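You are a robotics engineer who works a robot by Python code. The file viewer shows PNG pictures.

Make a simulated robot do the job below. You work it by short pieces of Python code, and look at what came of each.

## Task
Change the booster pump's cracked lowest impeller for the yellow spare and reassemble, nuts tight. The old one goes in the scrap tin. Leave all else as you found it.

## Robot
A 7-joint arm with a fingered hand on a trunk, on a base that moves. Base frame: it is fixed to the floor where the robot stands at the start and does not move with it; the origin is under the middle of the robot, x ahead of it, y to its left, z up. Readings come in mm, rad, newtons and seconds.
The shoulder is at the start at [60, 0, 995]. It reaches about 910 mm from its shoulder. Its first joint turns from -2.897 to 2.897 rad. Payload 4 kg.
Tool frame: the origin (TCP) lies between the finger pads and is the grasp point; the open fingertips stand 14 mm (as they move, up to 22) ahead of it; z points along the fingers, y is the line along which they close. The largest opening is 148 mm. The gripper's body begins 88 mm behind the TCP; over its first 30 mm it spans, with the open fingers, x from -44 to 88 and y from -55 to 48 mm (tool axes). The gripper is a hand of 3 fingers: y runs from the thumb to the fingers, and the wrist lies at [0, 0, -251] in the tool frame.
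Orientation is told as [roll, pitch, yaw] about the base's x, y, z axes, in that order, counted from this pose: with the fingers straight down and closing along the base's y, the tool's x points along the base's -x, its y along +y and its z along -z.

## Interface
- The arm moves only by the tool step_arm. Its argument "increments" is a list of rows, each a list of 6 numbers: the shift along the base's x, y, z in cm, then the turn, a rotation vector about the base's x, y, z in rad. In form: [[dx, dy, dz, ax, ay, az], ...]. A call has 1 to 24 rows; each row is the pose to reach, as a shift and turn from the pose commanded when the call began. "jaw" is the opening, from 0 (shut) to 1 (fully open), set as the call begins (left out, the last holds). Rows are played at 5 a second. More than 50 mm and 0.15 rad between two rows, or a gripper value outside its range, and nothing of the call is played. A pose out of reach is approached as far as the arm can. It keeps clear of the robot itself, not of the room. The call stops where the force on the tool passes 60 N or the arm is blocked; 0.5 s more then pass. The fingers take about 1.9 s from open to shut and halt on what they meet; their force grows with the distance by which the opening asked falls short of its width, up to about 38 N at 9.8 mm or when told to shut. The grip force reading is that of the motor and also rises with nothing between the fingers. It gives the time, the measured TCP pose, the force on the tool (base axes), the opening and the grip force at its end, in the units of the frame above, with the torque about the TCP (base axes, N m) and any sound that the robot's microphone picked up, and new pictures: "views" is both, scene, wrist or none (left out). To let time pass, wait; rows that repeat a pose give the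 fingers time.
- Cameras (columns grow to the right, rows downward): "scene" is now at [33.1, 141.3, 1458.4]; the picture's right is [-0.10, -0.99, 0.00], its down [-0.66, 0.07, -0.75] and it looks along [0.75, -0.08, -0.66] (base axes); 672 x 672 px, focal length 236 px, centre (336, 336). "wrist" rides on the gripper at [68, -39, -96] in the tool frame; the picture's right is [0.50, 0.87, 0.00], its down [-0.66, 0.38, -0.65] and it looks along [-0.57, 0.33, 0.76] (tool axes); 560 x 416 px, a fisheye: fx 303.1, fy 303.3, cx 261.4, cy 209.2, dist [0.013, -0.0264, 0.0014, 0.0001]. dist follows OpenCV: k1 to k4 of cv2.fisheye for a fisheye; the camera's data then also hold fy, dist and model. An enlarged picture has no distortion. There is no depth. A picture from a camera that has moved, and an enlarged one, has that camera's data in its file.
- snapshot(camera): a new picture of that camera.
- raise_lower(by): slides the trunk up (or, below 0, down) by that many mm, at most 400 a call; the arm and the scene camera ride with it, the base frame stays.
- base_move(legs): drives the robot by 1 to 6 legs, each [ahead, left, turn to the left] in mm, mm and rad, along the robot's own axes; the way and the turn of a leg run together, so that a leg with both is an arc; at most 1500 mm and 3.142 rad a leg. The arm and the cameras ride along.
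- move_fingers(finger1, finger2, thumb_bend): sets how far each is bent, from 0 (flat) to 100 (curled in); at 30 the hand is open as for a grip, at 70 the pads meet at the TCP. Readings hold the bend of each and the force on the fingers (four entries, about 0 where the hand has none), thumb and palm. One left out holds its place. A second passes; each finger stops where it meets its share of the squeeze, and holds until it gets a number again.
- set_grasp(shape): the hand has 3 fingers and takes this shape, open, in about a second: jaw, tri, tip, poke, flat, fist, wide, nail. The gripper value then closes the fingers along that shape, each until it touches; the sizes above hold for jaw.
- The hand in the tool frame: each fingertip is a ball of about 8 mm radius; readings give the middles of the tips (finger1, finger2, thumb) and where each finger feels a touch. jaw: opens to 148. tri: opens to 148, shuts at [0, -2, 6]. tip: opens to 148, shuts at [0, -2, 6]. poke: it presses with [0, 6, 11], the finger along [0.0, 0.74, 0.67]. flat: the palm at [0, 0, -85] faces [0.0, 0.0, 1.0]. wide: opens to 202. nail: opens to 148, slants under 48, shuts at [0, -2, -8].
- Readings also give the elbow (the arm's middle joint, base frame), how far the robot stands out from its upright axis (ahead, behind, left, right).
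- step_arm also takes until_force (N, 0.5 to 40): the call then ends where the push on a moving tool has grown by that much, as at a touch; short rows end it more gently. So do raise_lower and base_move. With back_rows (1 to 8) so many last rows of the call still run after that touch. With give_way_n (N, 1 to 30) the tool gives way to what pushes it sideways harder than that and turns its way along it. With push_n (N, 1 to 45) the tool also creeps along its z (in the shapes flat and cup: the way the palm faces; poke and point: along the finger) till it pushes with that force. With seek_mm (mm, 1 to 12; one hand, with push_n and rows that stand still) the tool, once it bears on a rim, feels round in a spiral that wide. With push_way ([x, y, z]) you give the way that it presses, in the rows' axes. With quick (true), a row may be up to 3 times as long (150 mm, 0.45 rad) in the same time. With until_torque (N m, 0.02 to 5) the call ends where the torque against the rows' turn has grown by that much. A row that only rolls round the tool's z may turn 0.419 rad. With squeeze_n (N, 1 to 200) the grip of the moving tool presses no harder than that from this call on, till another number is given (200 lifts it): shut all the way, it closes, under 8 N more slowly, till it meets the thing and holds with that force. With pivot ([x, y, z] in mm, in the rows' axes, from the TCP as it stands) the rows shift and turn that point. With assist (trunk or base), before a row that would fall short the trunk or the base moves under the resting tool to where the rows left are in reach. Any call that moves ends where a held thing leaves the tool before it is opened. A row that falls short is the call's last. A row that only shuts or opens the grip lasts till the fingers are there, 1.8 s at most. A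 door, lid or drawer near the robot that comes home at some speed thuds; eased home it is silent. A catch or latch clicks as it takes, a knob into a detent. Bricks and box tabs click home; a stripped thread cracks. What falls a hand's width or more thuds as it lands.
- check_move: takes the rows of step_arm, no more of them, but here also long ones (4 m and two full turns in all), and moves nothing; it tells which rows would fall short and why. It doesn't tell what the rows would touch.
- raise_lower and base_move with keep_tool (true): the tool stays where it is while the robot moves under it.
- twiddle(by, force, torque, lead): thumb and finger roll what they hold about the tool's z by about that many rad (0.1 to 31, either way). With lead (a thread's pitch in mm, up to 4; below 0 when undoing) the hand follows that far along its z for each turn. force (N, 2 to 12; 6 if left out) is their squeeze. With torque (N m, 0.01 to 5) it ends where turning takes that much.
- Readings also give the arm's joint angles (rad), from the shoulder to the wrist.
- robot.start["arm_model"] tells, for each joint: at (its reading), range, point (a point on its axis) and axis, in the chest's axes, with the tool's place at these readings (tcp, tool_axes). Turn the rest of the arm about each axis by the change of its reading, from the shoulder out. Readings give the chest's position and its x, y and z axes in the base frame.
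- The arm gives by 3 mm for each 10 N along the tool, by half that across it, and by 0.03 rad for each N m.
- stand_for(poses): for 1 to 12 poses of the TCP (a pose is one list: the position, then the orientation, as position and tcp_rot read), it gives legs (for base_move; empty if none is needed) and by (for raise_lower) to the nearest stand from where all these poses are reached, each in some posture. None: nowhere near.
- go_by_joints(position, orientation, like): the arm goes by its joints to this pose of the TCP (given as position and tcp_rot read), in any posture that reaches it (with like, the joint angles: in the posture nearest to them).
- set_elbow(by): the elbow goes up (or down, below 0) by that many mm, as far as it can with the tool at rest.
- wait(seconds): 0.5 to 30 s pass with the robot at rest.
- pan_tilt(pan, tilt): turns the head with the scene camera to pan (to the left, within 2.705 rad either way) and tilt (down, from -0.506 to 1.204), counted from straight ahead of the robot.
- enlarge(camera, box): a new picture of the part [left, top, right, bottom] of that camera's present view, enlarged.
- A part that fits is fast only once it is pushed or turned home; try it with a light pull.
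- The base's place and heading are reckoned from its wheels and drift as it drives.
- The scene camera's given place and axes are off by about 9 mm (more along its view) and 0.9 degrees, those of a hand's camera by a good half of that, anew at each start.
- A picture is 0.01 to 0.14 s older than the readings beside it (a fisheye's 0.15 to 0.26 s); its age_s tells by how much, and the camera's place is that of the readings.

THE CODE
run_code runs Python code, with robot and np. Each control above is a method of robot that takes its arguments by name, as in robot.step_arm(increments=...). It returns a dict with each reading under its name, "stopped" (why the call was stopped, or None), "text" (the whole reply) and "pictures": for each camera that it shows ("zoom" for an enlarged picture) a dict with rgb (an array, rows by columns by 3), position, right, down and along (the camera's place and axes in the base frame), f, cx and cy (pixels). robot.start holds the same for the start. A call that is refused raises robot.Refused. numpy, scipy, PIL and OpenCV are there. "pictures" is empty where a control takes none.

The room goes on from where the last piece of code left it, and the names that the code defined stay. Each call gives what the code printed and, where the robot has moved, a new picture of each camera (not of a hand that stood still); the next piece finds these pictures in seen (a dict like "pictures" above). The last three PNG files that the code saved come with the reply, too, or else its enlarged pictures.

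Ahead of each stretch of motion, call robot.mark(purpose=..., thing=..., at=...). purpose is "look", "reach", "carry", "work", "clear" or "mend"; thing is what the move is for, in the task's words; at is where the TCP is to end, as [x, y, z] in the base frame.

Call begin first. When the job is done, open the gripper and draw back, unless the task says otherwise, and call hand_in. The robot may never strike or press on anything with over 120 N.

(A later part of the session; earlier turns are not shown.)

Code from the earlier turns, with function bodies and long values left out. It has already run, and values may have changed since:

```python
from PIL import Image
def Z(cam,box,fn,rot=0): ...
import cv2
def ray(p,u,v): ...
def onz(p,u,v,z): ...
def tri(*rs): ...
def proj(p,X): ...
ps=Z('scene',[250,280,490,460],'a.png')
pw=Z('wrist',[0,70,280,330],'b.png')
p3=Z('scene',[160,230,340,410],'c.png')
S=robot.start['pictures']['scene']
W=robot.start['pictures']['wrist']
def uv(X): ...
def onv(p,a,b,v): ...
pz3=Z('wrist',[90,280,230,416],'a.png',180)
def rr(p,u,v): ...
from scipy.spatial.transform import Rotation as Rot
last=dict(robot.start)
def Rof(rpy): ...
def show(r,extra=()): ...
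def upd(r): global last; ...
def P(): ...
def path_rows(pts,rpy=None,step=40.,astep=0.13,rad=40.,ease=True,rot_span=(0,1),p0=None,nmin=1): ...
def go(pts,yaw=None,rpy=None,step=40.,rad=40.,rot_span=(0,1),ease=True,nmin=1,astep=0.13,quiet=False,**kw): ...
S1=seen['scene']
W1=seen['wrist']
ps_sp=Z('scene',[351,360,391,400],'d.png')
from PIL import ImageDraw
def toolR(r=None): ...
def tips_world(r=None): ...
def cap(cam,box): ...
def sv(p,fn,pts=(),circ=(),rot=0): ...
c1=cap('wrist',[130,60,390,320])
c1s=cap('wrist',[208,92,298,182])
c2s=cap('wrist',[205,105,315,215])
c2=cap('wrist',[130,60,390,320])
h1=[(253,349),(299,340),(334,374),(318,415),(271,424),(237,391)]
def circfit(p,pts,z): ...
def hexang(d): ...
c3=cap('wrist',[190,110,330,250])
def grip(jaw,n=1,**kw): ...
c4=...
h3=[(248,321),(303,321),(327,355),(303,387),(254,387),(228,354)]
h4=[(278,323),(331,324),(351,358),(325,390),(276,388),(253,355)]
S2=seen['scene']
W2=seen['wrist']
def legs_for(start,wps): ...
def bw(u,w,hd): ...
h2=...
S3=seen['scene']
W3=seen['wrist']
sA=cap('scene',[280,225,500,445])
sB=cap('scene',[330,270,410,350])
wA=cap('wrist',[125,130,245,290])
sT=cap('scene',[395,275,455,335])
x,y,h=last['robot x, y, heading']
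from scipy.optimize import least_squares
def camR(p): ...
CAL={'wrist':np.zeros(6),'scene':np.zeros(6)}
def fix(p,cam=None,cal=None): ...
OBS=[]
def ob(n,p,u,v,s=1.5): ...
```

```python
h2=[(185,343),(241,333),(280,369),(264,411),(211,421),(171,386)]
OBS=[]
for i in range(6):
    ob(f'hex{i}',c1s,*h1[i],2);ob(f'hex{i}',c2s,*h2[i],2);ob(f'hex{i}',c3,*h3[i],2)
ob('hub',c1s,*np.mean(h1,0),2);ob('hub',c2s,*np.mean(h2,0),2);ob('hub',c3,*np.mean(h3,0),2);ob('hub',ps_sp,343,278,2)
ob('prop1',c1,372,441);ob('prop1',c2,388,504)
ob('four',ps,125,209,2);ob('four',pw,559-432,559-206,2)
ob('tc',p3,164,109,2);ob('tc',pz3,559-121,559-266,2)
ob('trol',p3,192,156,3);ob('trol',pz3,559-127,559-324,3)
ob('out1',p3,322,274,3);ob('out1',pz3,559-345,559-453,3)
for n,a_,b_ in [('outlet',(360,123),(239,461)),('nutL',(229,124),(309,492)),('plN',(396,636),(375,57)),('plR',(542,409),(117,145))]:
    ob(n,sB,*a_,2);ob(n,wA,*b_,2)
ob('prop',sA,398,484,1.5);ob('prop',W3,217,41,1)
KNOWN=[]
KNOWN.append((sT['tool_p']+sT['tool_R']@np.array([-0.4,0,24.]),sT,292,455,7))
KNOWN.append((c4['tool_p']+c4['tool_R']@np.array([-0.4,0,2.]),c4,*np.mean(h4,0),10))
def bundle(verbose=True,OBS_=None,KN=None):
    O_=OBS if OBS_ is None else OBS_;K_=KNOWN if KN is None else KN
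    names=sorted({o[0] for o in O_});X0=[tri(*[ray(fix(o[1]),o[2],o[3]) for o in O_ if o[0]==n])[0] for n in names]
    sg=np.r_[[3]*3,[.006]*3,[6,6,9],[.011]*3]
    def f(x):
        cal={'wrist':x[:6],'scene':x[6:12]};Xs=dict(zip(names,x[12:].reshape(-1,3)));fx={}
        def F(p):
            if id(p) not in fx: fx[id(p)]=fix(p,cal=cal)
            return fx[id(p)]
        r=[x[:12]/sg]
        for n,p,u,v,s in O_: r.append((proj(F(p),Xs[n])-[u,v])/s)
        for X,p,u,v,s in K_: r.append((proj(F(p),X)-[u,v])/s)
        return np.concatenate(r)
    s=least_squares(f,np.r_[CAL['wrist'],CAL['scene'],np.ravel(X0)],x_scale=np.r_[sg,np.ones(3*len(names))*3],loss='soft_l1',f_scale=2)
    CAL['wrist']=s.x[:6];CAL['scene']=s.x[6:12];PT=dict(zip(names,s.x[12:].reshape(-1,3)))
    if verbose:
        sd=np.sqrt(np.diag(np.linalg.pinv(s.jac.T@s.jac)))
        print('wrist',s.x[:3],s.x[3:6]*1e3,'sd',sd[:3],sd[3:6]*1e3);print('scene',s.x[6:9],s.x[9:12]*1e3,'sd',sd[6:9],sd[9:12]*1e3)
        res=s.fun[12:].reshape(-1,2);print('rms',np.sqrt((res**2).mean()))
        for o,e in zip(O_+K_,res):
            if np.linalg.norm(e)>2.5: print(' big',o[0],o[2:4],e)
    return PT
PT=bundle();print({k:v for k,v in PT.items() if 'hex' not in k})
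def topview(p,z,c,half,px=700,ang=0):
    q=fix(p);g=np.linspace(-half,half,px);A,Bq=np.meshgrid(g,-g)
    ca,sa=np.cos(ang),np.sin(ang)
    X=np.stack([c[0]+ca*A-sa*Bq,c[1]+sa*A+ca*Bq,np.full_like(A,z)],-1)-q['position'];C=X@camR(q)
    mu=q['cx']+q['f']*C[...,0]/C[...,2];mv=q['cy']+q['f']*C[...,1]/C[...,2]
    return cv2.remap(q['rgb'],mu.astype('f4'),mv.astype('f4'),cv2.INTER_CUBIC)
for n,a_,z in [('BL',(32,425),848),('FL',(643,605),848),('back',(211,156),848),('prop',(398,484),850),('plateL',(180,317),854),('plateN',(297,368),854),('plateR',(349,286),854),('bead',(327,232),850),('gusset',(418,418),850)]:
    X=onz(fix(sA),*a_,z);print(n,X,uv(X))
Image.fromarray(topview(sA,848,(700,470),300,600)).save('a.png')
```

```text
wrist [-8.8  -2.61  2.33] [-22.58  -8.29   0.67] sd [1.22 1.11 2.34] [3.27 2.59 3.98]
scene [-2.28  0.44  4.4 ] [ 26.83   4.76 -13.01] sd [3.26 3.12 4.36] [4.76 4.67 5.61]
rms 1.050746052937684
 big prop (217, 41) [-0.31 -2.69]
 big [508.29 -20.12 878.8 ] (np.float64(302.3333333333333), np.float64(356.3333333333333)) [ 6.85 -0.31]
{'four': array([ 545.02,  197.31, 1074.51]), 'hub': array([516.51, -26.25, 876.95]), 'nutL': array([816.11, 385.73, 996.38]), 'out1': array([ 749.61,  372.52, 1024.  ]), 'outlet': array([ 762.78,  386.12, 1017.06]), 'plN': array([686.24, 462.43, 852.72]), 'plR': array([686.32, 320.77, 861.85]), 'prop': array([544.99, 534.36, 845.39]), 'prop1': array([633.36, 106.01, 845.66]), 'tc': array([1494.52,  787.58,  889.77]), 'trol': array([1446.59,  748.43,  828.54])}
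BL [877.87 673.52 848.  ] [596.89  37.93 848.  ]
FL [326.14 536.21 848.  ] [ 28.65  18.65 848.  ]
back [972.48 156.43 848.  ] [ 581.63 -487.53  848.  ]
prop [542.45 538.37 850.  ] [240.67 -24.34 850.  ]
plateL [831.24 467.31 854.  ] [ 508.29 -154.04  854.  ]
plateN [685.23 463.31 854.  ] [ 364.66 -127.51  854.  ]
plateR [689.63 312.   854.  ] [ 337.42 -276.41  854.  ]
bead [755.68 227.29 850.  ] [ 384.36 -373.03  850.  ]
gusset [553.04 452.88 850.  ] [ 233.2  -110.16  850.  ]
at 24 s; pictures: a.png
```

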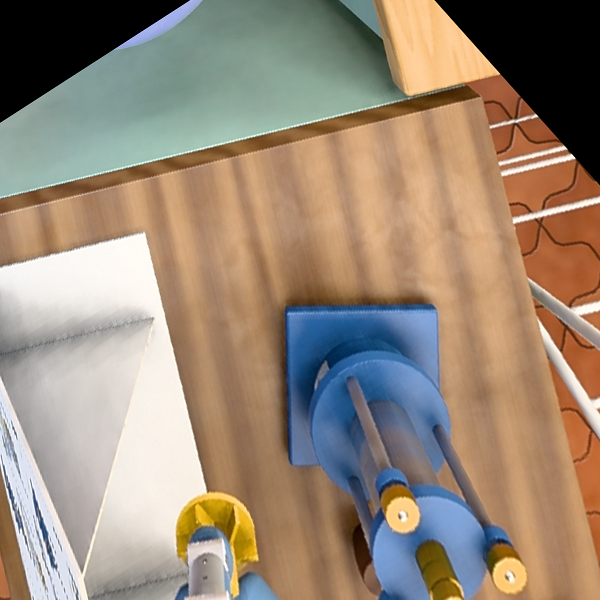

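```python
import time
CAL['wrist']=np.zeros(6);CAL['scene']=np.array([-2,2,3,0.018,0.0,-0.005])
th=0.24;U=np.array([np.cos(th),np.sin(th),0]);V=np.array([-np.sin(th),np.cos(th),0]);O=np.array([326,536,0.])
def B(u,w,z): return O+u*U+w*V+np.array([0,0,z])
YS=np.radians(-88)
robot.mark(purpose='carry',thing='yellow spare impeller',at=list(B(262,-178,874)))
r=upd(robot.raise_lower(by=130,keep_tool=True));show(r,['joint angles','elbow'])
pts=[B(275,-150,1040),B(265,-172,935)]
print(robot.check_move(increments=path_rows(pts,[0,0,YS],rot_span=(0,0.65)))['text'])
r=go(pts,yaw=YS,rad=70,rot_span=(0,0.65));print(r['text'])
t1=cap('wrist',[330,20,520,210]);time.sleep(0.5);t2=cap('wrist',[330,20,520,210])
print(t1['age_s'],t2['age_s'],t1['position'],t2['position'],cv2.phaseCorrelate(t1['rgb'].mean(2),t2['rgb'].mean(2)))
```

```text
{'t': 26.4, 'stopped': None, 'position': [572.6, 599.3, 1167.2], 'tcp_rot': [0.006, -0.004, -0.856], 'force': [-0.5, -0.9, -0.1], 'moment': [0.01, -0.03, -0.03], 'grip_width': 11.4, 'grasp_force': 9.9, 'joint angles': [-0.206, -0.265, -0.375, 2.047, -0.091, 1.339, -1.71], 'elbow': [396.0, 874.2, 1458.0]}
every row is in reach
fingertips at the last pose, as now bent (base frame): [[631.0, 443.0, 931.0], [632.0, 419.0, 930.0], [613.0, 432.0, 931.0]]
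{'t': 29.1, 'stopped': None, 'position': [624.6, 430.8, 937.6], 'tcp_rot': [0.005, -0.001, -1.535], 'force': [-1.0, -1.2, 0.5], 'moment': [-0.02, 0.04, 0.0], 'grip_width': 11.3, 'grasp_force': 9.3}
t: 29.1
position: [624.6, 430.8, 937.6]
tcp_rot: [0.005, -0.001, -1.535]
force: [-1.0, -1.2, 0.5]
moment: [-0.02, 0.04, 0.0]
grip_width: 11.3
grasp_force: 9.3
shape: tip
bend: [68.0, 67.0, 67.0]
finger forces: [8.5, 8.5, 0.0, 0.1, 8.8, 0.0]
fingertips: [[10.8, 7.4, 5.1], [-13.4, 7.3, 6.2], [-0.1, -10.3, 5.1]]
touch: [[6.2, 3.4, 4.4], [-8.3, 3.1, 6.2], [-0.9, -5.3, 4.9]]
joint angles: [0.023, 0.559, -0.38, 1.841, 0.286, 0.794, -1.443]
elbow: [570.8, 680.9, 1391.9]
joints allow a turn about the tool's z of: [5.061, -2.618]
trunk travel left (down, up): [-559.0, 31.0]
robot x, y, heading: [408.7, 893.8, -0.853]
stands out: [549.0, 326.0, 326.0, 288.0]
chest position: [409.7, 893.8, 1121.4]
chest axes: [[0.6552, -0.7555, 0.0], [0.7555, 0.6552, 0.0], [0.0, 0.0, 1.0]]
head pan, tilt: [-0.152, 0.852]
0.218 0.218 [ 582.4  498.7 1033. ] [ 582.4  498.7 1033. ] ((-0.000415449922343214, -0.002926613069632822), 0.9802481519728702)
at 29 s; pictures: scene, wrist, 066_zoom.png, 067_zoom.png
```

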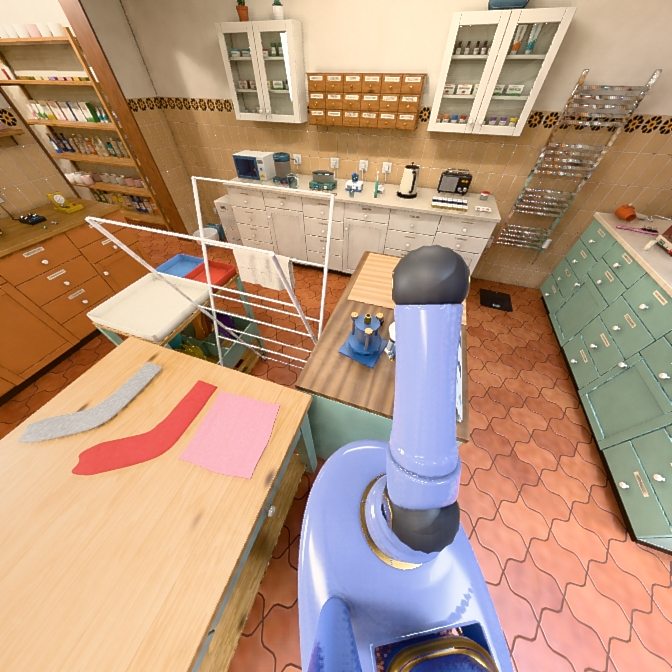

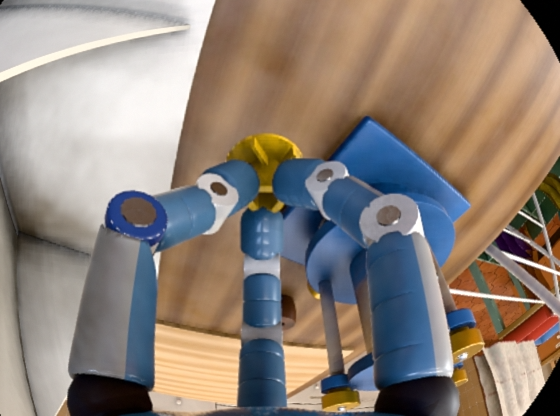

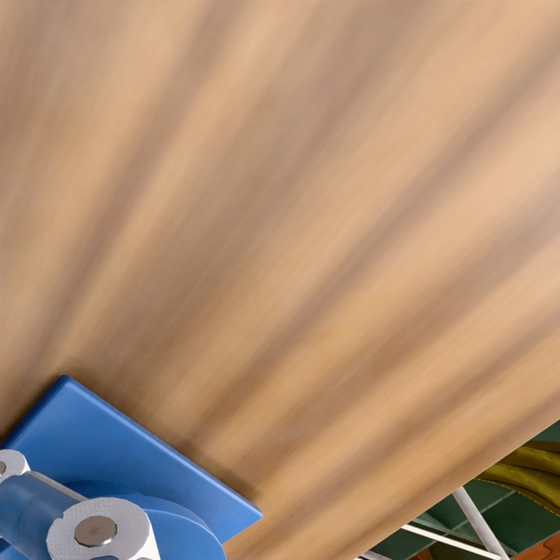

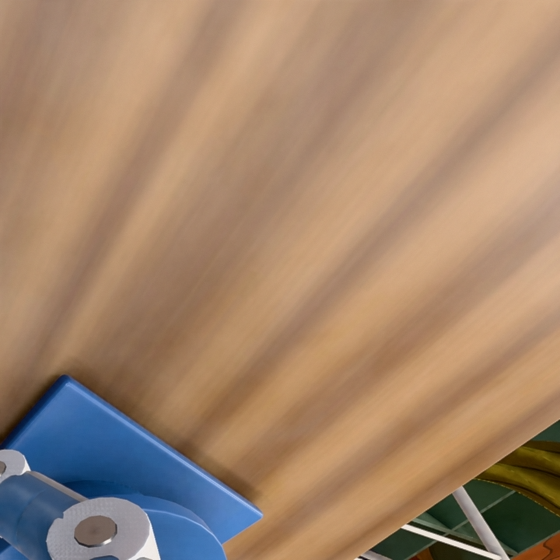

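```python
W4=dict(seen['wrist'],cam='wrist',tool_p=P(),tool_R=toolR())
for n,a_,z in [('propedge',(214,0),849),('propedge',(178,165),849),('propfar',(158,318),849),('plN',(368,116),854),('plL',(470,205),854),('back',(560,155),847),('gusset',(187,27),850)]:
    X=onz(W4,*a_,z);print(n,X,uv(X))
w4a=cap('wrist',[335,90,415,170]);w4b=cap('wrist',[420,300,520,400]);w4c=cap('wrist',[430,165,510,245]);w4d=cap('wrist',[295,336,375,416])
s4=cap('scene',[330,300,400,370])
print(tri(ray(t1,66,376),ray(wA,375,57)))
sv(w4a,'a.png');sv(w4b,'b.png');sv(s4,'c.png')
```

```text
propedge [562.45 481.95 849.  ] [ 216.83 -108.7   849.  ]
propedge [593.17 368.03 849.  ] [ 219.58 -226.67  849.  ]
propfar [652.65 131.39 849.  ] [ 221.11 -470.66  849.  ]
plN [682.03 472.94 854.  ] [ 330.84 -145.89  854.  ]
plL [826.84 473.66 854.  ] [ 471.67 -179.61  854.  ]
back [895.97 592.15 847.  ] [566.98 -80.94 847.  ]
gusset [556.63 460.31 850.  ] [ 206.02 -128.34  850.  ]
(array([691.64, 470.38, 836.41]), [0.8093228478292955, 0.8093228478293422])
at 29 s; pictures: a.png, b.png, c.png
```

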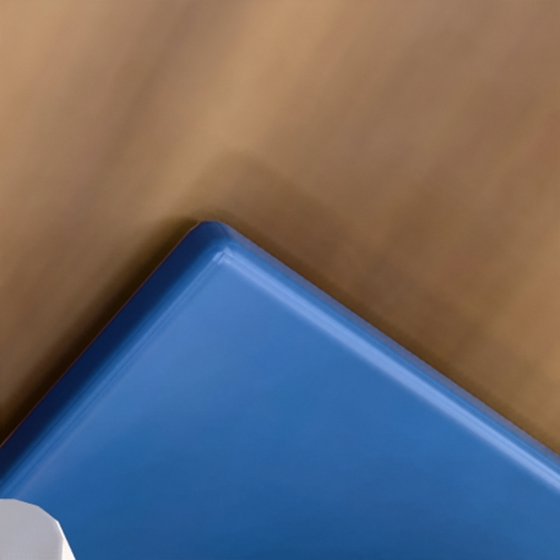

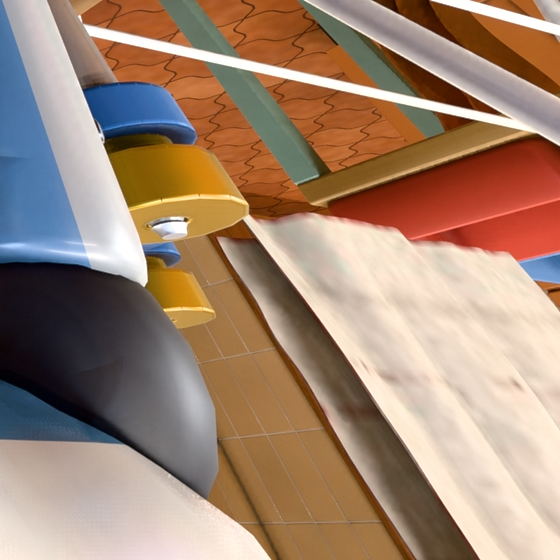

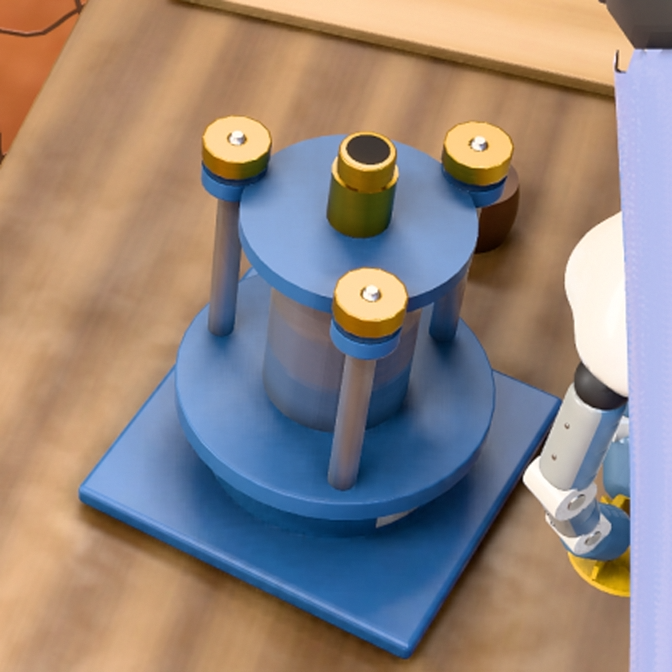

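```python
def rotto(rpy): return (Rot.from_euler('xyz',rpy)*Rot.from_euler('xyz',last['tcp_rot']).inv()).as_rotvec()
def down(xy,z_slow,z_end,yaw=None,force=2.5,dz=1.5,fast=5.,**kw):
    p0=P();rv=rotto([0,0,yaw]) if yaw is not None else np.zeros(3)
    n1=int(np.ceil(max(p0[2]-z_slow,0)/fast));rows=[]
    for i in range(n1):
        f=(i+1)/n1;g=min(1,f*1.5)
        rows.append([(xy[0]-p0[0])*g/10,(xy[1]-p0[1])*g/10,(z_slow-p0[2])*f/10]+list(rv*g))
    z0=min(z_slow,p0[2]);n2=int(np.ceil((z0-z_end)/dz))
    for i in range(n2):
        rows.append([(xy[0]-p0[0])/10,(xy[1]-p0[1])/10,(z0+(z_end-z0)*(i+1)/n2-p0[2])/10]+list(rv))
    assert len(rows)<=24,len(rows)
    r=upd(robot.step_arm(increments=[[float(x) for x in q] for q in rows],until_force=force,**kw));show(r,['mean force']);return r
sp=B(268,-178,0)
r=go([[sp[0],sp[1],886]],yaw=YS,step=25)
r=down(sp,886,852,yaw=YS,dz=1.7)
print(r['text'])
w5=cap('wrist',[190,110,330,250]);sv(w5,'a.png')
```

```text
{'t': 30.5, 'stopped': None, 'position': [627.2, 425.9, 883.5], 'tcp_rot': [-0.004, -0.003, -1.536], 'force': [0.3, -0.1, -0.1], 'moment': [0.0, 0.01, 0.0], 'grip_width': 10.9, 'grasp_force': 9.6}
{'t': 33.1, 'stopped': "stopped in row 11: the force on the tool changed by as much as was asked; the commanded pose now lies on the row's line, as far along as the tool got", 'position': [629.2, 430.5, 871.8], 'tcp_rot': [-0.003, 0.002, -1.535], 'force': [1.0, 1.3, -0.1], 'moment': [0.01, 0.01, 0.02], 'grip_width': 10.9, 'grasp_force': 9.5, 'mean force': None}
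t: 33.1
position: [629.2, 430.5, 871.8]
tcp_rot: [-0.003, 0.002, -1.535]
force: [1.0, 1.3, -0.1]
moment: [0.01, 0.01, 0.02]
grip_width: 10.9
grasp_force: 9.5
shape: tip
bend: [67.0, 67.0, 67.0]
finger forces: [8.8, 9.8, 0.1, 0.1, 9.7, 0.0]
fingertips: [[11.2, 7.1, 4.6], [-12.0, 7.0, 6.2], [-0.1, -10.3, 5.1]]
touch: [[6.9, 3.3, 4.3], [-7.6, 4.7, 4.9], [-0.1, -6.0, 5.4]]
joint angles: [0.047, 0.707, -0.337, 1.841, 0.36, 0.656, -1.487]
elbow: [591.0, 651.7, 1359.4]
joints allow a turn about the tool's z of: [5.061, -2.618]
trunk travel left (down, up): [-559.0, 31.0]
robot x, y, heading: [408.7, 893.8, -0.853]
stands out: [554.0, 326.0, 326.0, 288.0]
chest position: [409.7, 895.1, 1123.5]
chest axes: [[0.6552, -0.7554, -0.0001], [0.7554, 0.6552, 0.0], [0.0001, 0.0, 1.0]]
head pan, tilt: [-0.152, 0.852]
stopped in row 11: the force on the tool changed by as much as was asked; the commanded pose now lies on the row's line, as far along as the tool got
at 33 s; pictures: scene, wrist, a.png
```

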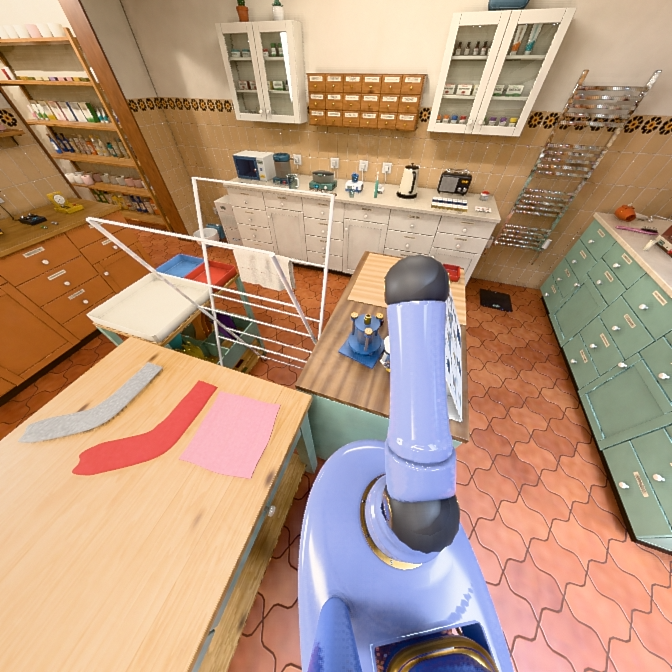

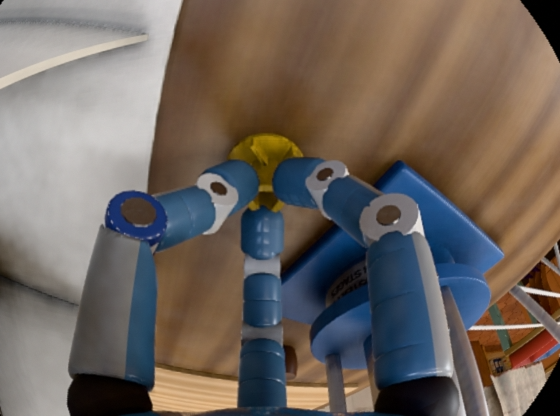

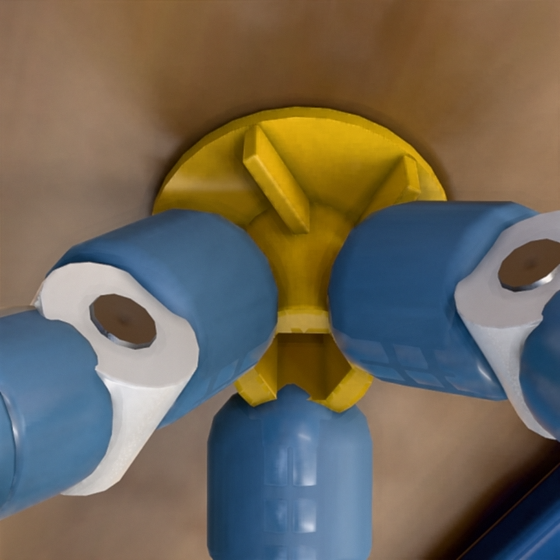

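```python
def cmdpose():
    import re
    t=robot.check_move(increments=[[0]*6])['text']
    a=np.array(eval(re.search(r'\(base frame\): (\[\[.*\]\])',t).group(1)))
    return a.mean(0)-toolR()@np.array(last['fingertips']).mean(0)
print('cmd',cmdpose(),P())
SP=dict(spare=dict(p=P().copy(),yaw=last['tcp_rot'][2]))
print(tri(ray(fix(s4),372,292),ray(w4b,172,235)))
N0=[onz(fix(s4),*q,1000) for q in [(372,292),(237,136),(479,143)]];print(N0)
robot.mark(purpose='clear',thing='yellow spare impeller',at=[629,430,900])
r=grip(0.25,n=2)
w6=cap('wrist',[190,110,330,250]);sv(w6,'a.png')
w6b=cap('wrist',[360,135,440,215])
YN=np.radians(-148)
robot.mark(purpose='reach',thing='nut',at=[725,447,1000])
r=go([[629,432,1065],[722,449,1055]],yaw=YN,rad=60,rot_span=(0.3,1),jaw=0.3)
print('cmd',cmdpose(),P())
w7=cap('wrist',[150,90,390,330]);sv(w7,'b.png')
s7=cap('scene',[325,275,415,365]);sv(s7,'c.png',tips_world())
```

```text
cmd [629.07 428.58 869.97] [629.2 430.5 871.8]
(array([731.35, 443.29, 997.04]), [0.5837889181884203, 0.5837889181884193])
[array([ 730.27,  446.76, 1000.  ]), array([ 809.27,  402.24, 1000.  ]), array([ 731.8,  357.1, 1000. ])]
{'t': 34.6, 'stopped': None, 'position': [629.2, 430.4, 871.6], 'tcp_rot': [-0.003, 0.002, -1.535], 'force': [0.8, 0.3, -1.5], 'moment': [0.01, 0.0, 0.02], 'grip_width': 36.5, 'grasp_force': 0.2, 'fingertips': [[22.6, 13.2, 6.0], [-21.2, 12.7, 6.0], [-0.7, -25.5, 6.3]], 'finger forces': [0.0, 0.0, 0.1, 0.1, 0.1, 0.0]}
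{'t': 37.8, 'stopped': None, 'position': [722.4, 450.0, 1052.4], 'tcp_rot': [0.004, 0.004, -2.583], 'force': [-0.3, 0.1, 0.6], 'moment': [0.02, 0.0, 0.01], 'grip_width': 44.5, 'grasp_force': 0.1}
cmd [ 721.86  447.53 1054.27] [ 722.4  450.  1052.4]
at 38 s; pictures: scene, wrist, a.png, b.png, c.png
```

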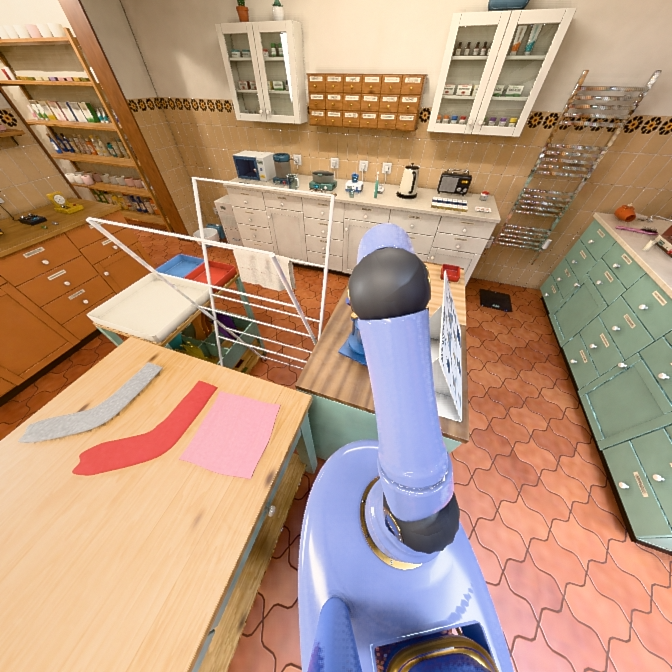

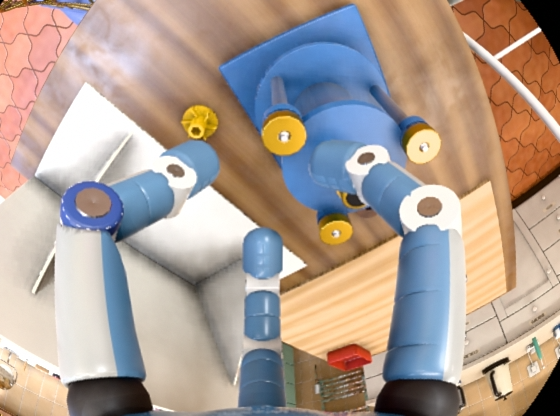

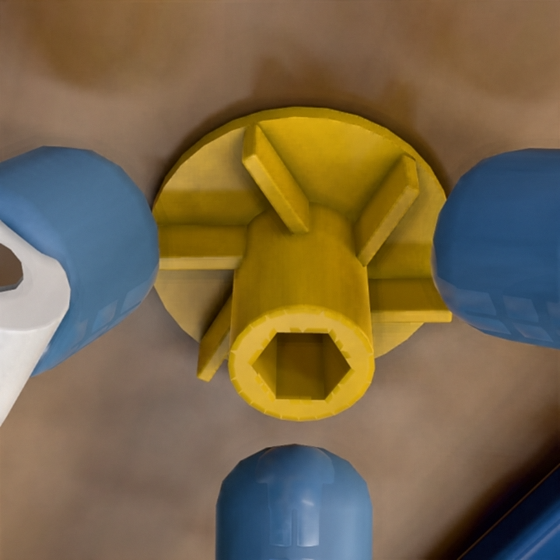

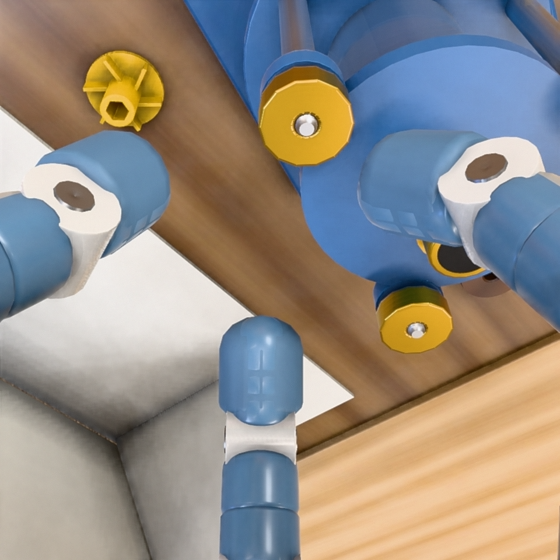

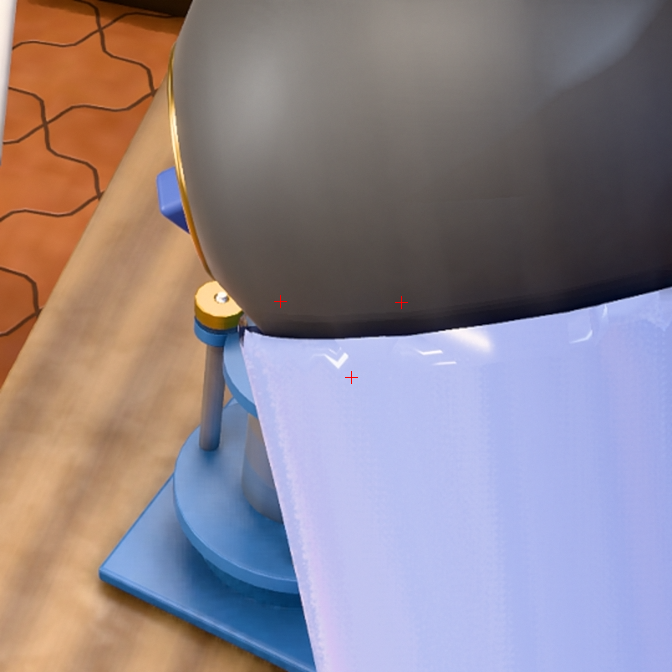

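```python
def capat(X,half=35,cam='wrist'):
    base=dict(robot.snapshot(camera=cam)['pictures'][cam]);u,v=proj(fix(base,cam),X);H,Wd=base['rgb'].shape[:2]
    u=int(np.clip(u,half,Wd-half));v=int(np.clip(v,half,H-half));return cap(cam,[u-half,v-half,u+half,v+half])
def tile(ps,fn,size=None):
    ims=[(Image.fromarray(p['rgb']) if isinstance(p,dict) else p) for p in ps]
    w=max(i.width for i in ims);h=max(i.height for i in ims);n=len(ims);c=2 if n>1 else 1;rw=(n+1)//2
    o=Image.new('RGB',(w*c,h*rw))
    for k,i in enumerate(ims): o.paste(i,((k%c)*w,(k//c)*h))
    o.save(fn)
n7=[cap('wrist',[u-35,v-35,u+35,v+35]) for u,v in [(284,134),(422,146),(335,228),(199,122)]]
tile(n7,'a.png')
p7=[cap('wrist',[u-35,v-35,u+35,v+35]) for u,v in [(222,68),(356,35),(86,83),(305,264)]]
tile(p7,'b.png')
tile([w4d,w4c,w6b],'c.png')
```

```text
at 38 s; pictures: a.png, b.png, c.png
```

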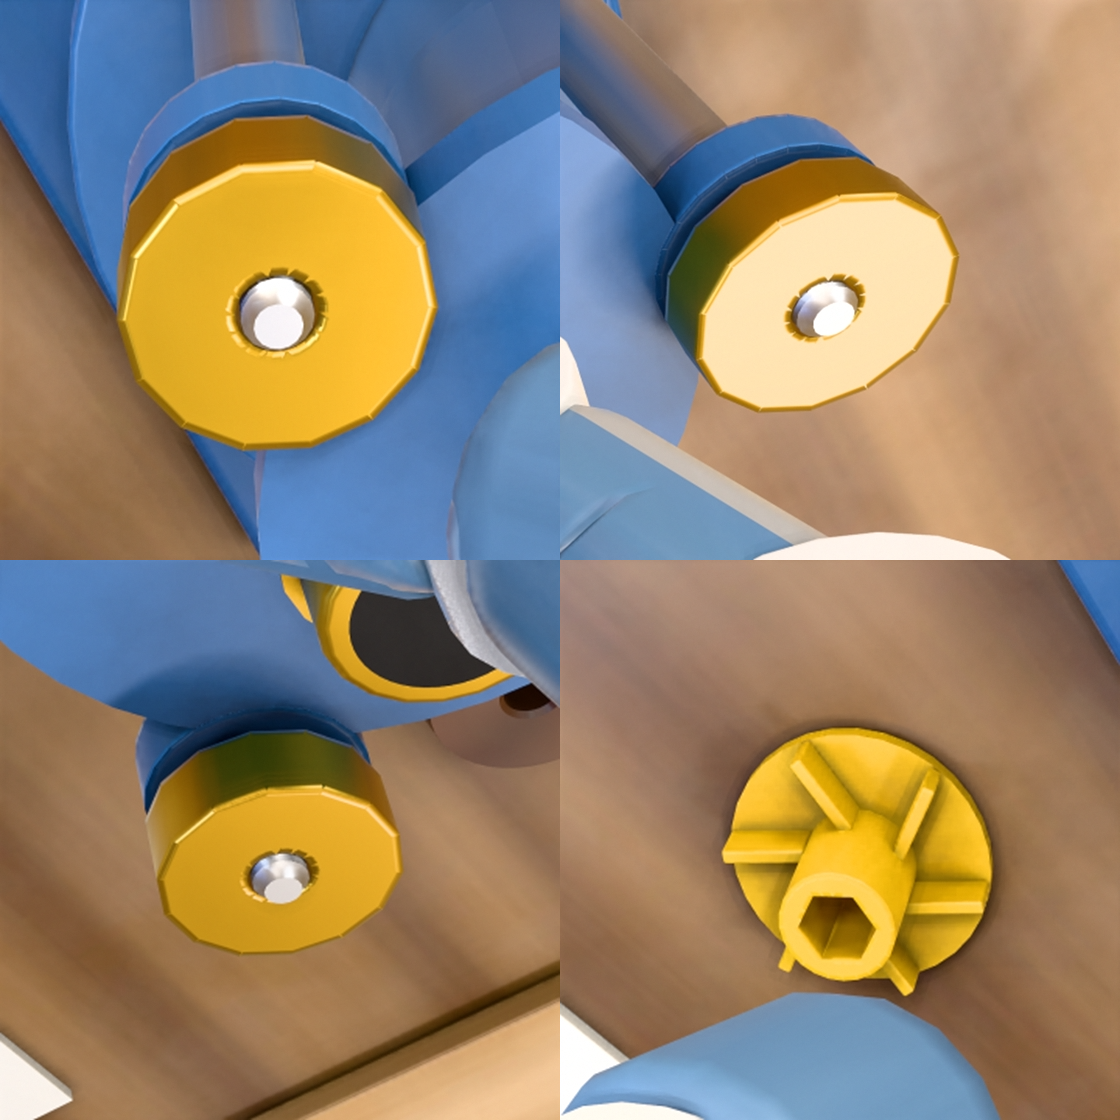

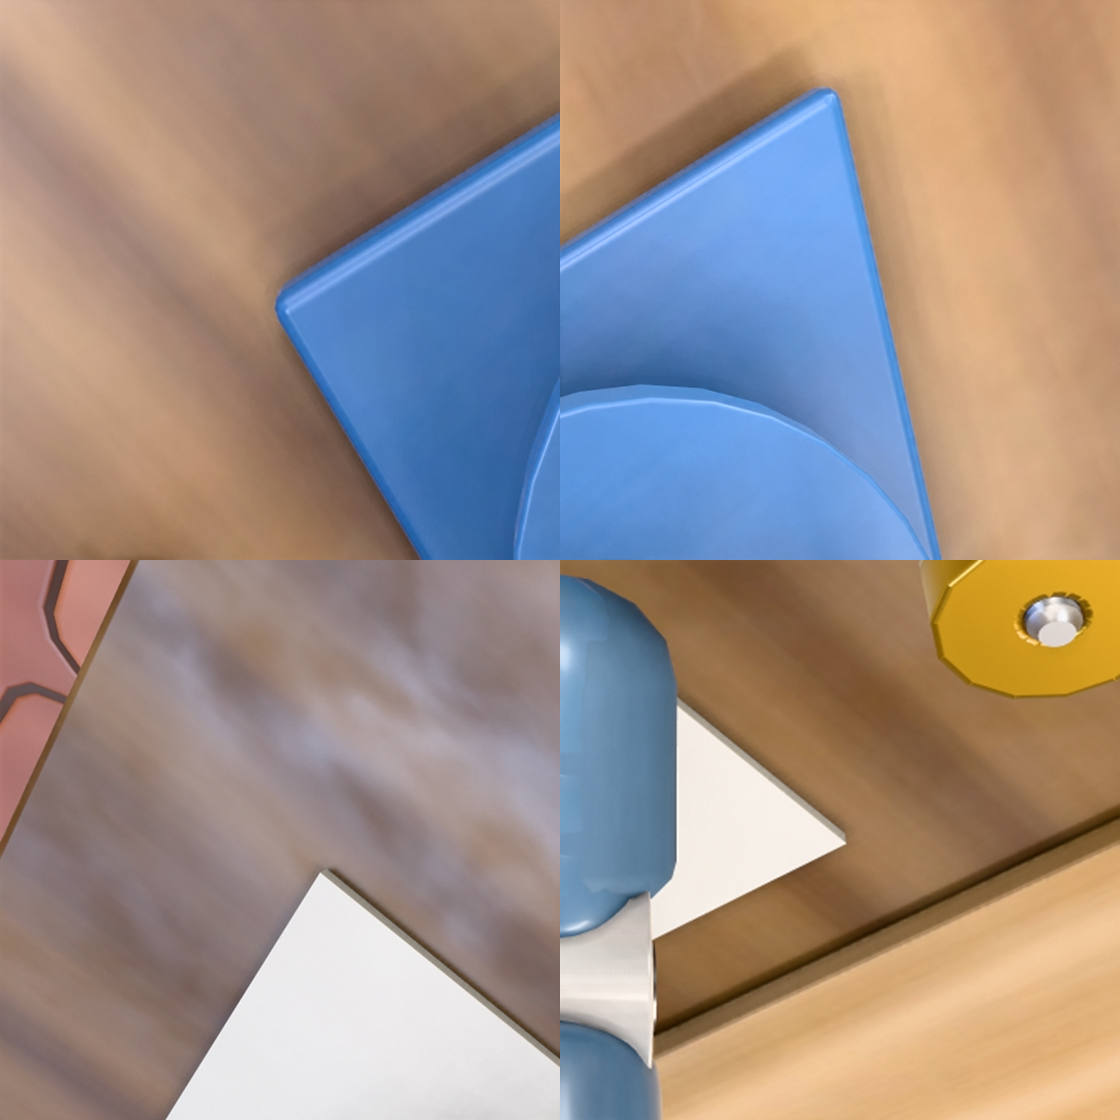

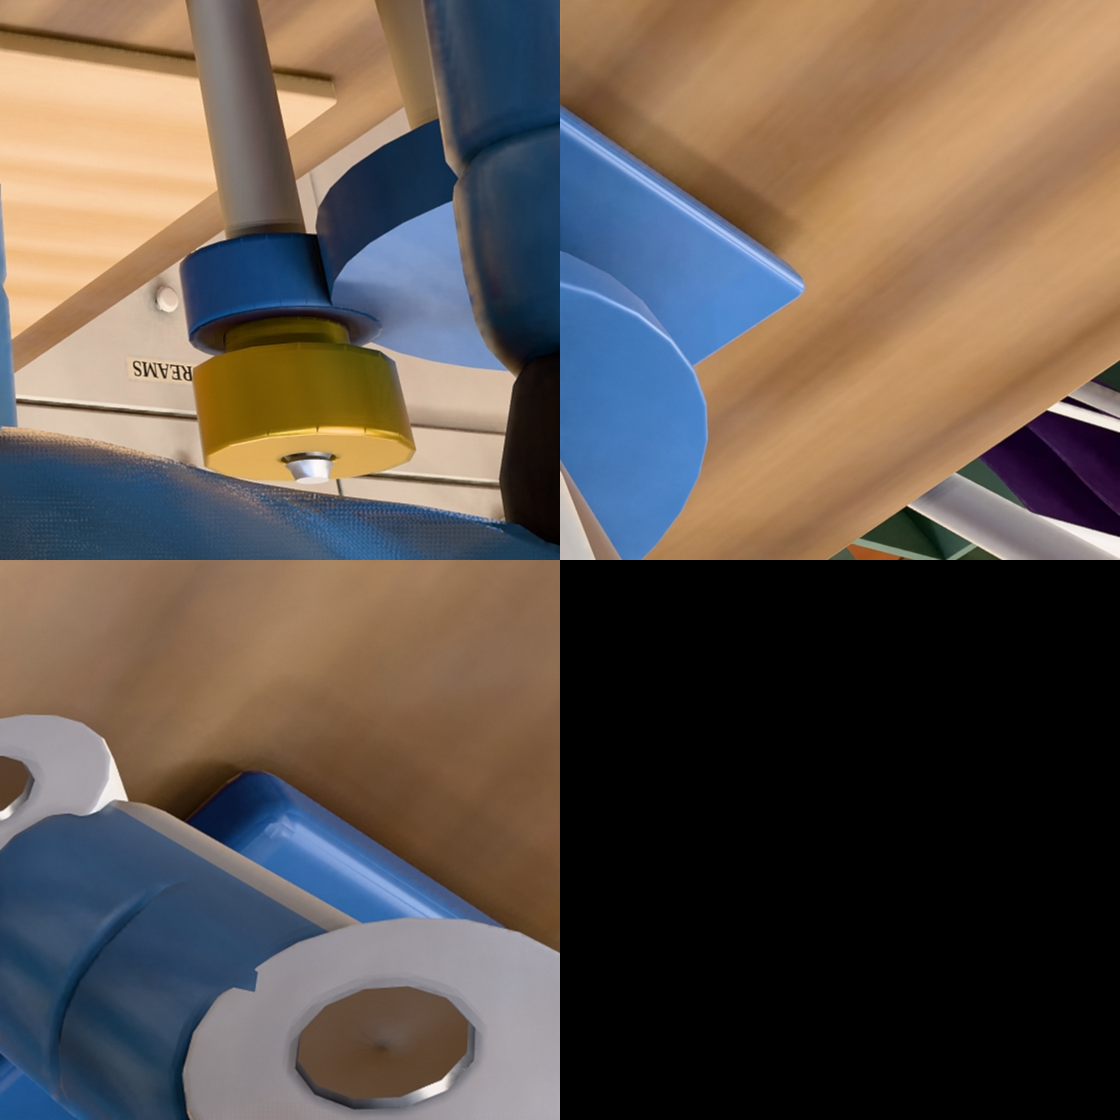

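```python
W3['tool_p']=wA['tool_p'];W3['tool_R']=wA['tool_R']
OBS=[];KNOWN=[]
ob('sA',n7[0],279,327,2);ob('sA',w4b,172,236,2.5);ob('sA',s4,372,294,2);ob('sA',sB,365,260,2)
ob('sB',n7[1],271,319,2);ob('sB',wA,309,494,2);ob('sB',s4,237,138,2);ob('sB',sB,230,124,2)
ob('sC',n7[2],283,329,2);ob('sC',w4d,313,481,2);ob('sC',s4,479,145,2);ob('sC',sB,469,128,2)
ob('spare',n7[3],276,366,2);ob('spare',w6,302,365,2)
ob('plN',p7[0],291,311,3);ob('plN',w4a,223,257,3);ob('plN',w6b,277,268,4);ob('plN',wA,372,66,4);ob('plN',s4,405,646,4);ob('plN',sB,396,632,4)
ob('plL',p7[1],268,100,3);ob('plL',w4c,238,290,4);ob('plL',s4,84,492,3);ob('plL',sB,78,492,3)
ob('prop',p7[2],323,313,2);ob('prop',sA,398,484,1.5);ob('prop',W3,217,41,1.5)
ob('outlet',sB,360,123,2);ob('outlet',wA,239,461,2);ob('outlet',s4,368,149,2)
AX=[('spare',w6['tool_p'],w6['tool_R'],np.array([-0.5,1.5]),0.6)]  # point lies at this tool xy
def bundle(verbose=True):
    names=sorted({o[0] for o in OBS});X0=[tri(*[ray(fix(o[1]),o[2],o[3]) for o in OBS if o[0]==n])[0] for n in names]
    key=lambda p:(p['cam'],)+tuple(np.round(p['position'],1))
    keys=sorted({key(o[1]) for o in OBS});ki={k:i for i,k in enumerate(keys)}
    sg=np.r_[[3]*3,[.006]*3,[6,6,9],[.011]*3];sp_=np.tile(np.r_[[.35]*3,[.002]*3],len(keys));n0=12+6*len(keys)
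    def f(x):
        cal={'wrist':x[:6],'scene':x[6:12]};D=x[12:n0].reshape(-1,6);Xs=dict(zip(names,x[n0:].reshape(-1,3)));fx={}
        def F(p):
            if id(p) not in fx:
                q=fix(p,cal=cal);d=D[ki[key(p)]];Rd=Rot.from_rotvec(d[3:]).as_matrix()
                c=p['tool_p'] if p['cam']=='wrist' else q['position']
                q['position']=c+Rd@(q['position']-c)+d[:3]
                for a in ('right','down','along'): q[a]=Rd@q[a]
                fx[id(p)]=q
            return fx[id(p)]
        r=[x[:12]/sg,x[12:n0]/sp_]
        for n,p,u,v,s in OBS: r.append((proj(F(p),Xs[n])-[u,v])/s)
        for n,tp,tR,xy,s in AX: r.append(((tR.T@(Xs[n]-tp))[:2]-xy)/s)
        return np.concatenate(r)
    s=least_squares(f,np.r_[CAL['wrist'],CAL['scene'],np.zeros(6*len(keys)),np.ravel(X0)],x_scale=np.r_[sg,sp_,np.ones(3*len(names))],loss='soft_l1',f_scale=2,max_nfev=40)
    CAL['wrist']=s.x[:6];CAL['scene']=s.x[6:12];PT=dict(zip(names,s.x[n0:].reshape(-1,3)))
    if verbose:
        sd=np.sqrt(np.diag(np.linalg.pinv(s.jac.T@s.jac)))
        print('wrist',s.x[:3],s.x[3:6]*1e3,'sd',sd[:3],sd[3:6]*1e3);print('scene',s.x[6:9],s.x[9:12]*1e3,'sd',sd[6:9],sd[9:12]*1e3)
        res=s.fun[n0:].reshape(-1,2);print('rms',np.sqrt((res**2).mean()),'pose corr max',np.abs(s.fun[12:n0]).max())
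        for o,e in zip(OBS+AX,res):
            if np.linalg.norm(e)>2.5: print(' big',o[0],o[2:4] if len(o)==5 and not hasattr(o[2],'shape') else '',e)
        for n,k in zip(names,sd[n0:].reshape(-1,3)): print(n,PT[n],k)
    return PT
PT=bundle()
C=(PT['sA']+PT['sB']+PT['sC'])/3;print('axis',C,[(np.linalg.norm(PT[k]-C).round(2),np.degrees(np.arctan2(*(PT[k]-C)[1::-1])).round(1)) for k in('sA','sB','sC')])
T=tips_world();sv(fix(w7),'a.png',T,[(t,8) for t in T])
```

```text
wrist [ 0.15 -3.06 -2.3 ] [-9.79 -5.96 -4.98] sd [0.88 2.27 2.49] [2.86 3.39 4.41]
scene [-3.61 -4.85  4.97] [12.06  0.81 -0.81] sd [4.2  4.58 4.12] [5.82 5.37 5.05]
rms 0.5091461344936224 pose corr max 2.4688923426660203
outlet [ 759.57  398.73 1017.1 ] [1.58 2.41 4.05]
plL [831.14 472.34 849.8 ] [1.1  1.32 3.69]
plN [686.48 470.08 849.02] [0.75 0.82 3.51]
prop [544.88 544.76 841.75] [1.42 0.96 3.88]
sA [733.03 443.41 996.94] [0.7  0.78 3.29]
sB [810.45 400.68 998.73] [1.2  1.82 3.91]
sC [733.84 354.46 997.68] [0.81 0.76 3.33]
spare [631.45 428.67 865.63] [0.53 0.64 3.53]
axis [759.11 399.51 997.78] [(np.float64(51.06), np.float64(120.7)), (np.float64(51.36), np.float64(1.3)), (np.float64(51.66), np.float64(-119.3))]
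at 38 s; pictures: a.png
```

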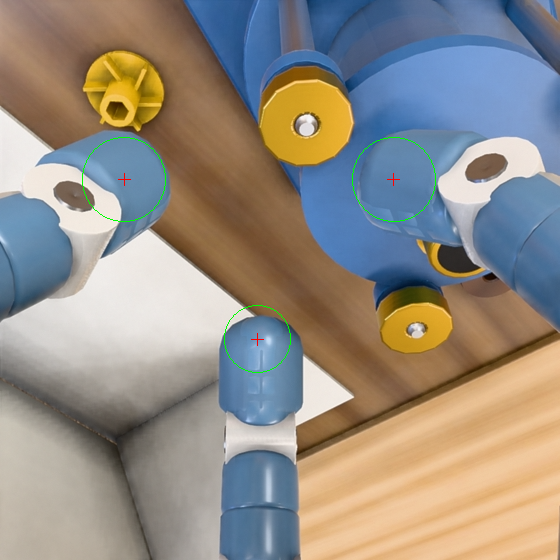

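```python
def zon(p,u,v,c):  # height at which the ray passes nearest the vertical line through c
    o,d=ray(fix(p),u,v);t=((c[:2]-o[:2])@d[:2])/(d[:2]@d[:2]);return (o+t*d)[2]
def zcyl(p,u,v,c,rad,near=True):
    o,d=ray(fix(p),u,v);a=d[:2]@d[:2];b=2*(o[:2]-c[:2])@d[:2];cc=((o[:2]-c[:2])**2).sum()-rad**2
    t=(-b+(-1 if near else 1)*np.sqrt(b*b-4*a*cc))/(2*a);return (o+t*d)[2]
ztop=zon(w4d,309,455,PT['sC']);print('nut top',ztop,zon(n7[0],277,312,PT['sA']),zon(n7[2],281,317,PT['sC']))
print('nut',circfit(fix(n7[0]),[(119,322),(178,197),(316,161),(418,245),(437,307),(372,418),(245,448),(136,381)],ztop))
for n,q,rad in [('rim top',(305,431),12),('rim bottom',(293,344),12),('ear top',(265,305),11.5),('ear bottom',(262,235),11.5)]: print(n,zcyl(w4d,*q,PT['sC'],rad))
for z in (979,981,983,985): print(z,circfit(fix(w7),[(350,88),(420,50),(480,45),(545,58),(301,200),(320,245),(365,278),(450,280)],z))
def circ3(c,r,z,n=48): a=np.linspace(0,2*np.pi,n);return np.c_[c[0]+r*np.cos(a),c[1]+r*np.sin(a),np.full(n,z)]
def wire(p,curves,pts=(),col=(255,0,0)):
    q=fix(p);im=Image.fromarray(p['rgb']).copy();d=ImageDraw.Draw(im)
    for cv in curves: d.line([tuple(proj(q,X)) for X in cv],fill=col)
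    for X in pts:
        u,v=proj(q,X);d.line([u-6,v,u+6,v],fill=(0,255,0));d.line([u,v-6,u,v+6],fill=(0,255,0))
    return im
cv=[circ3(C,42,982),circ3(C,42,974),circ3(C,9,1017),circ3(C,27,900),circ3(C,63,890)]+[circ3(PT[k],12,z) for k in('sA','sB','sC') for z in (995,986)]
tile([wire(w4d,cv),wire(w7,cv),wire(s4,cv),wire(wA,cv)],'a.png')
```

```text
nut top 995.0695306315691 993.9679065751588 995.7307405895674
nut (array([733.56, 443.77]), np.float64(12.799823788219816), np.float64(0.3980529138800506))
rim top 994.9317813359526
rim bottom 986.3303916425183
ear top 981.9580847585827
ear bottom 974.2670017409685
979 (array([759.86, 398.03]), np.float64(44.32530866376831), np.float64(0.9879452195637342))
981 (array([759.87, 399.48]), np.float64(43.8036523018509), np.float64(0.976318274950394))
983 (array([759.87, 400.93]), np.float64(43.281995939934866), np.float64(0.9646913303336646))
985 (array([759.88, 402.37]), np.float64(42.76033957801583), np.float64(0.9530643857216745))
at 38 s; pictures: a.png
```

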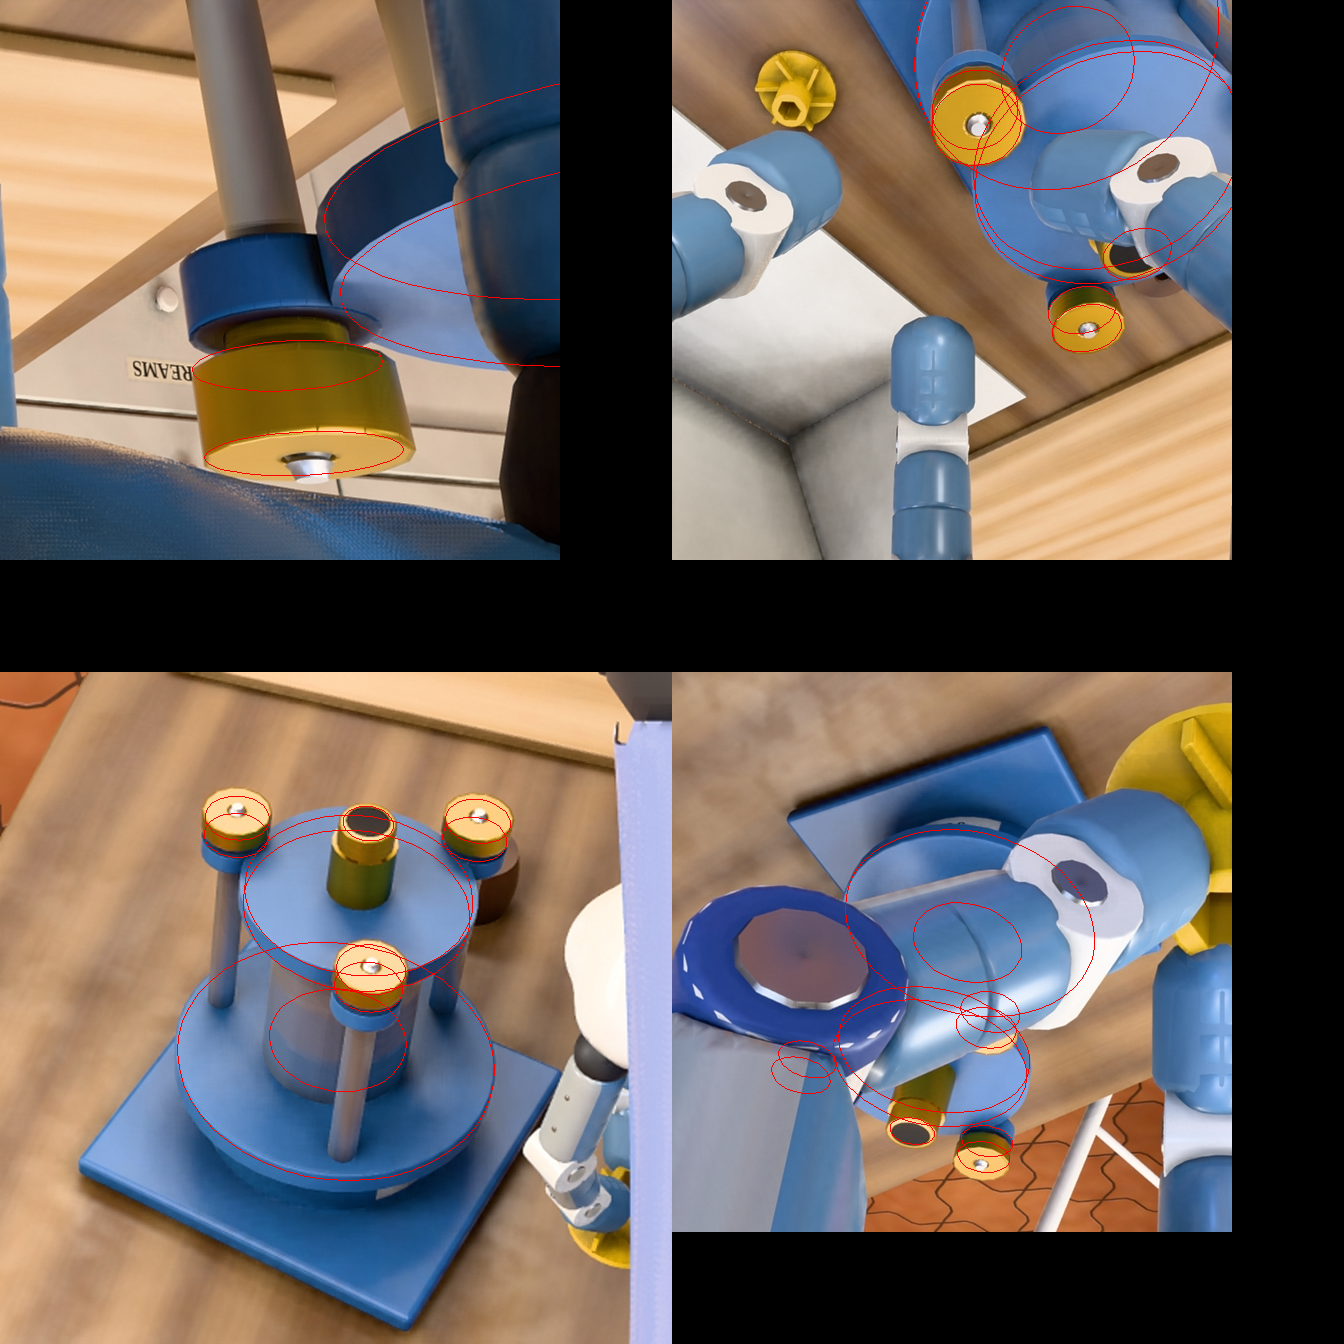

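```python
YN=np.radians(-149.3)
LOG=[]
def lg(tag):
    c=cmdpose();LOG.append((tag,P(),c));print(tag,'meas',P(),'meas-cmd',P()-c,'rot',last['tcp_rot'])
A=PT['sA'].copy()
robot.mark(purpose='reach',thing='nut',at=[A[0],A[1],998])
r=go([[A[0],A[1],1030],[A[0],A[1],1010]],yaw=YN,step=14,rad=12,jaw=0.25);lg('hover')
w8=cap('wrist',[205,110,325,230]);w8b=capat(PT['sB']);w8c=capat(PT['sC'])
cv=[circ3(PT[k],13,z) for k in('sA','sB','sC') for z in (995,)]
tile([wire(q,cv,[PT[k] for k in('sA','sB','sC')]) for q in (w8,w8b,w8c)],'a.png')
```

```text
{'t': 39.5, 'stopped': None, 'position': [733.3, 441.6, 1010.8], 'tcp_rot': [0.001, -0.002, -2.604], 'force': [0.0, -0.2, -0.5], 'moment': [-0.01, 0.01, 0.0], 'grip_width': 36.3, 'grasp_force': 0.0}
hover meas [ 733.3  441.6 1010.8] meas-cmd [ 0.14  0.72 -0.4 ] rot [0.001, -0.002, -2.604]
at 39 s; pictures: scene, wrist, a.png
```

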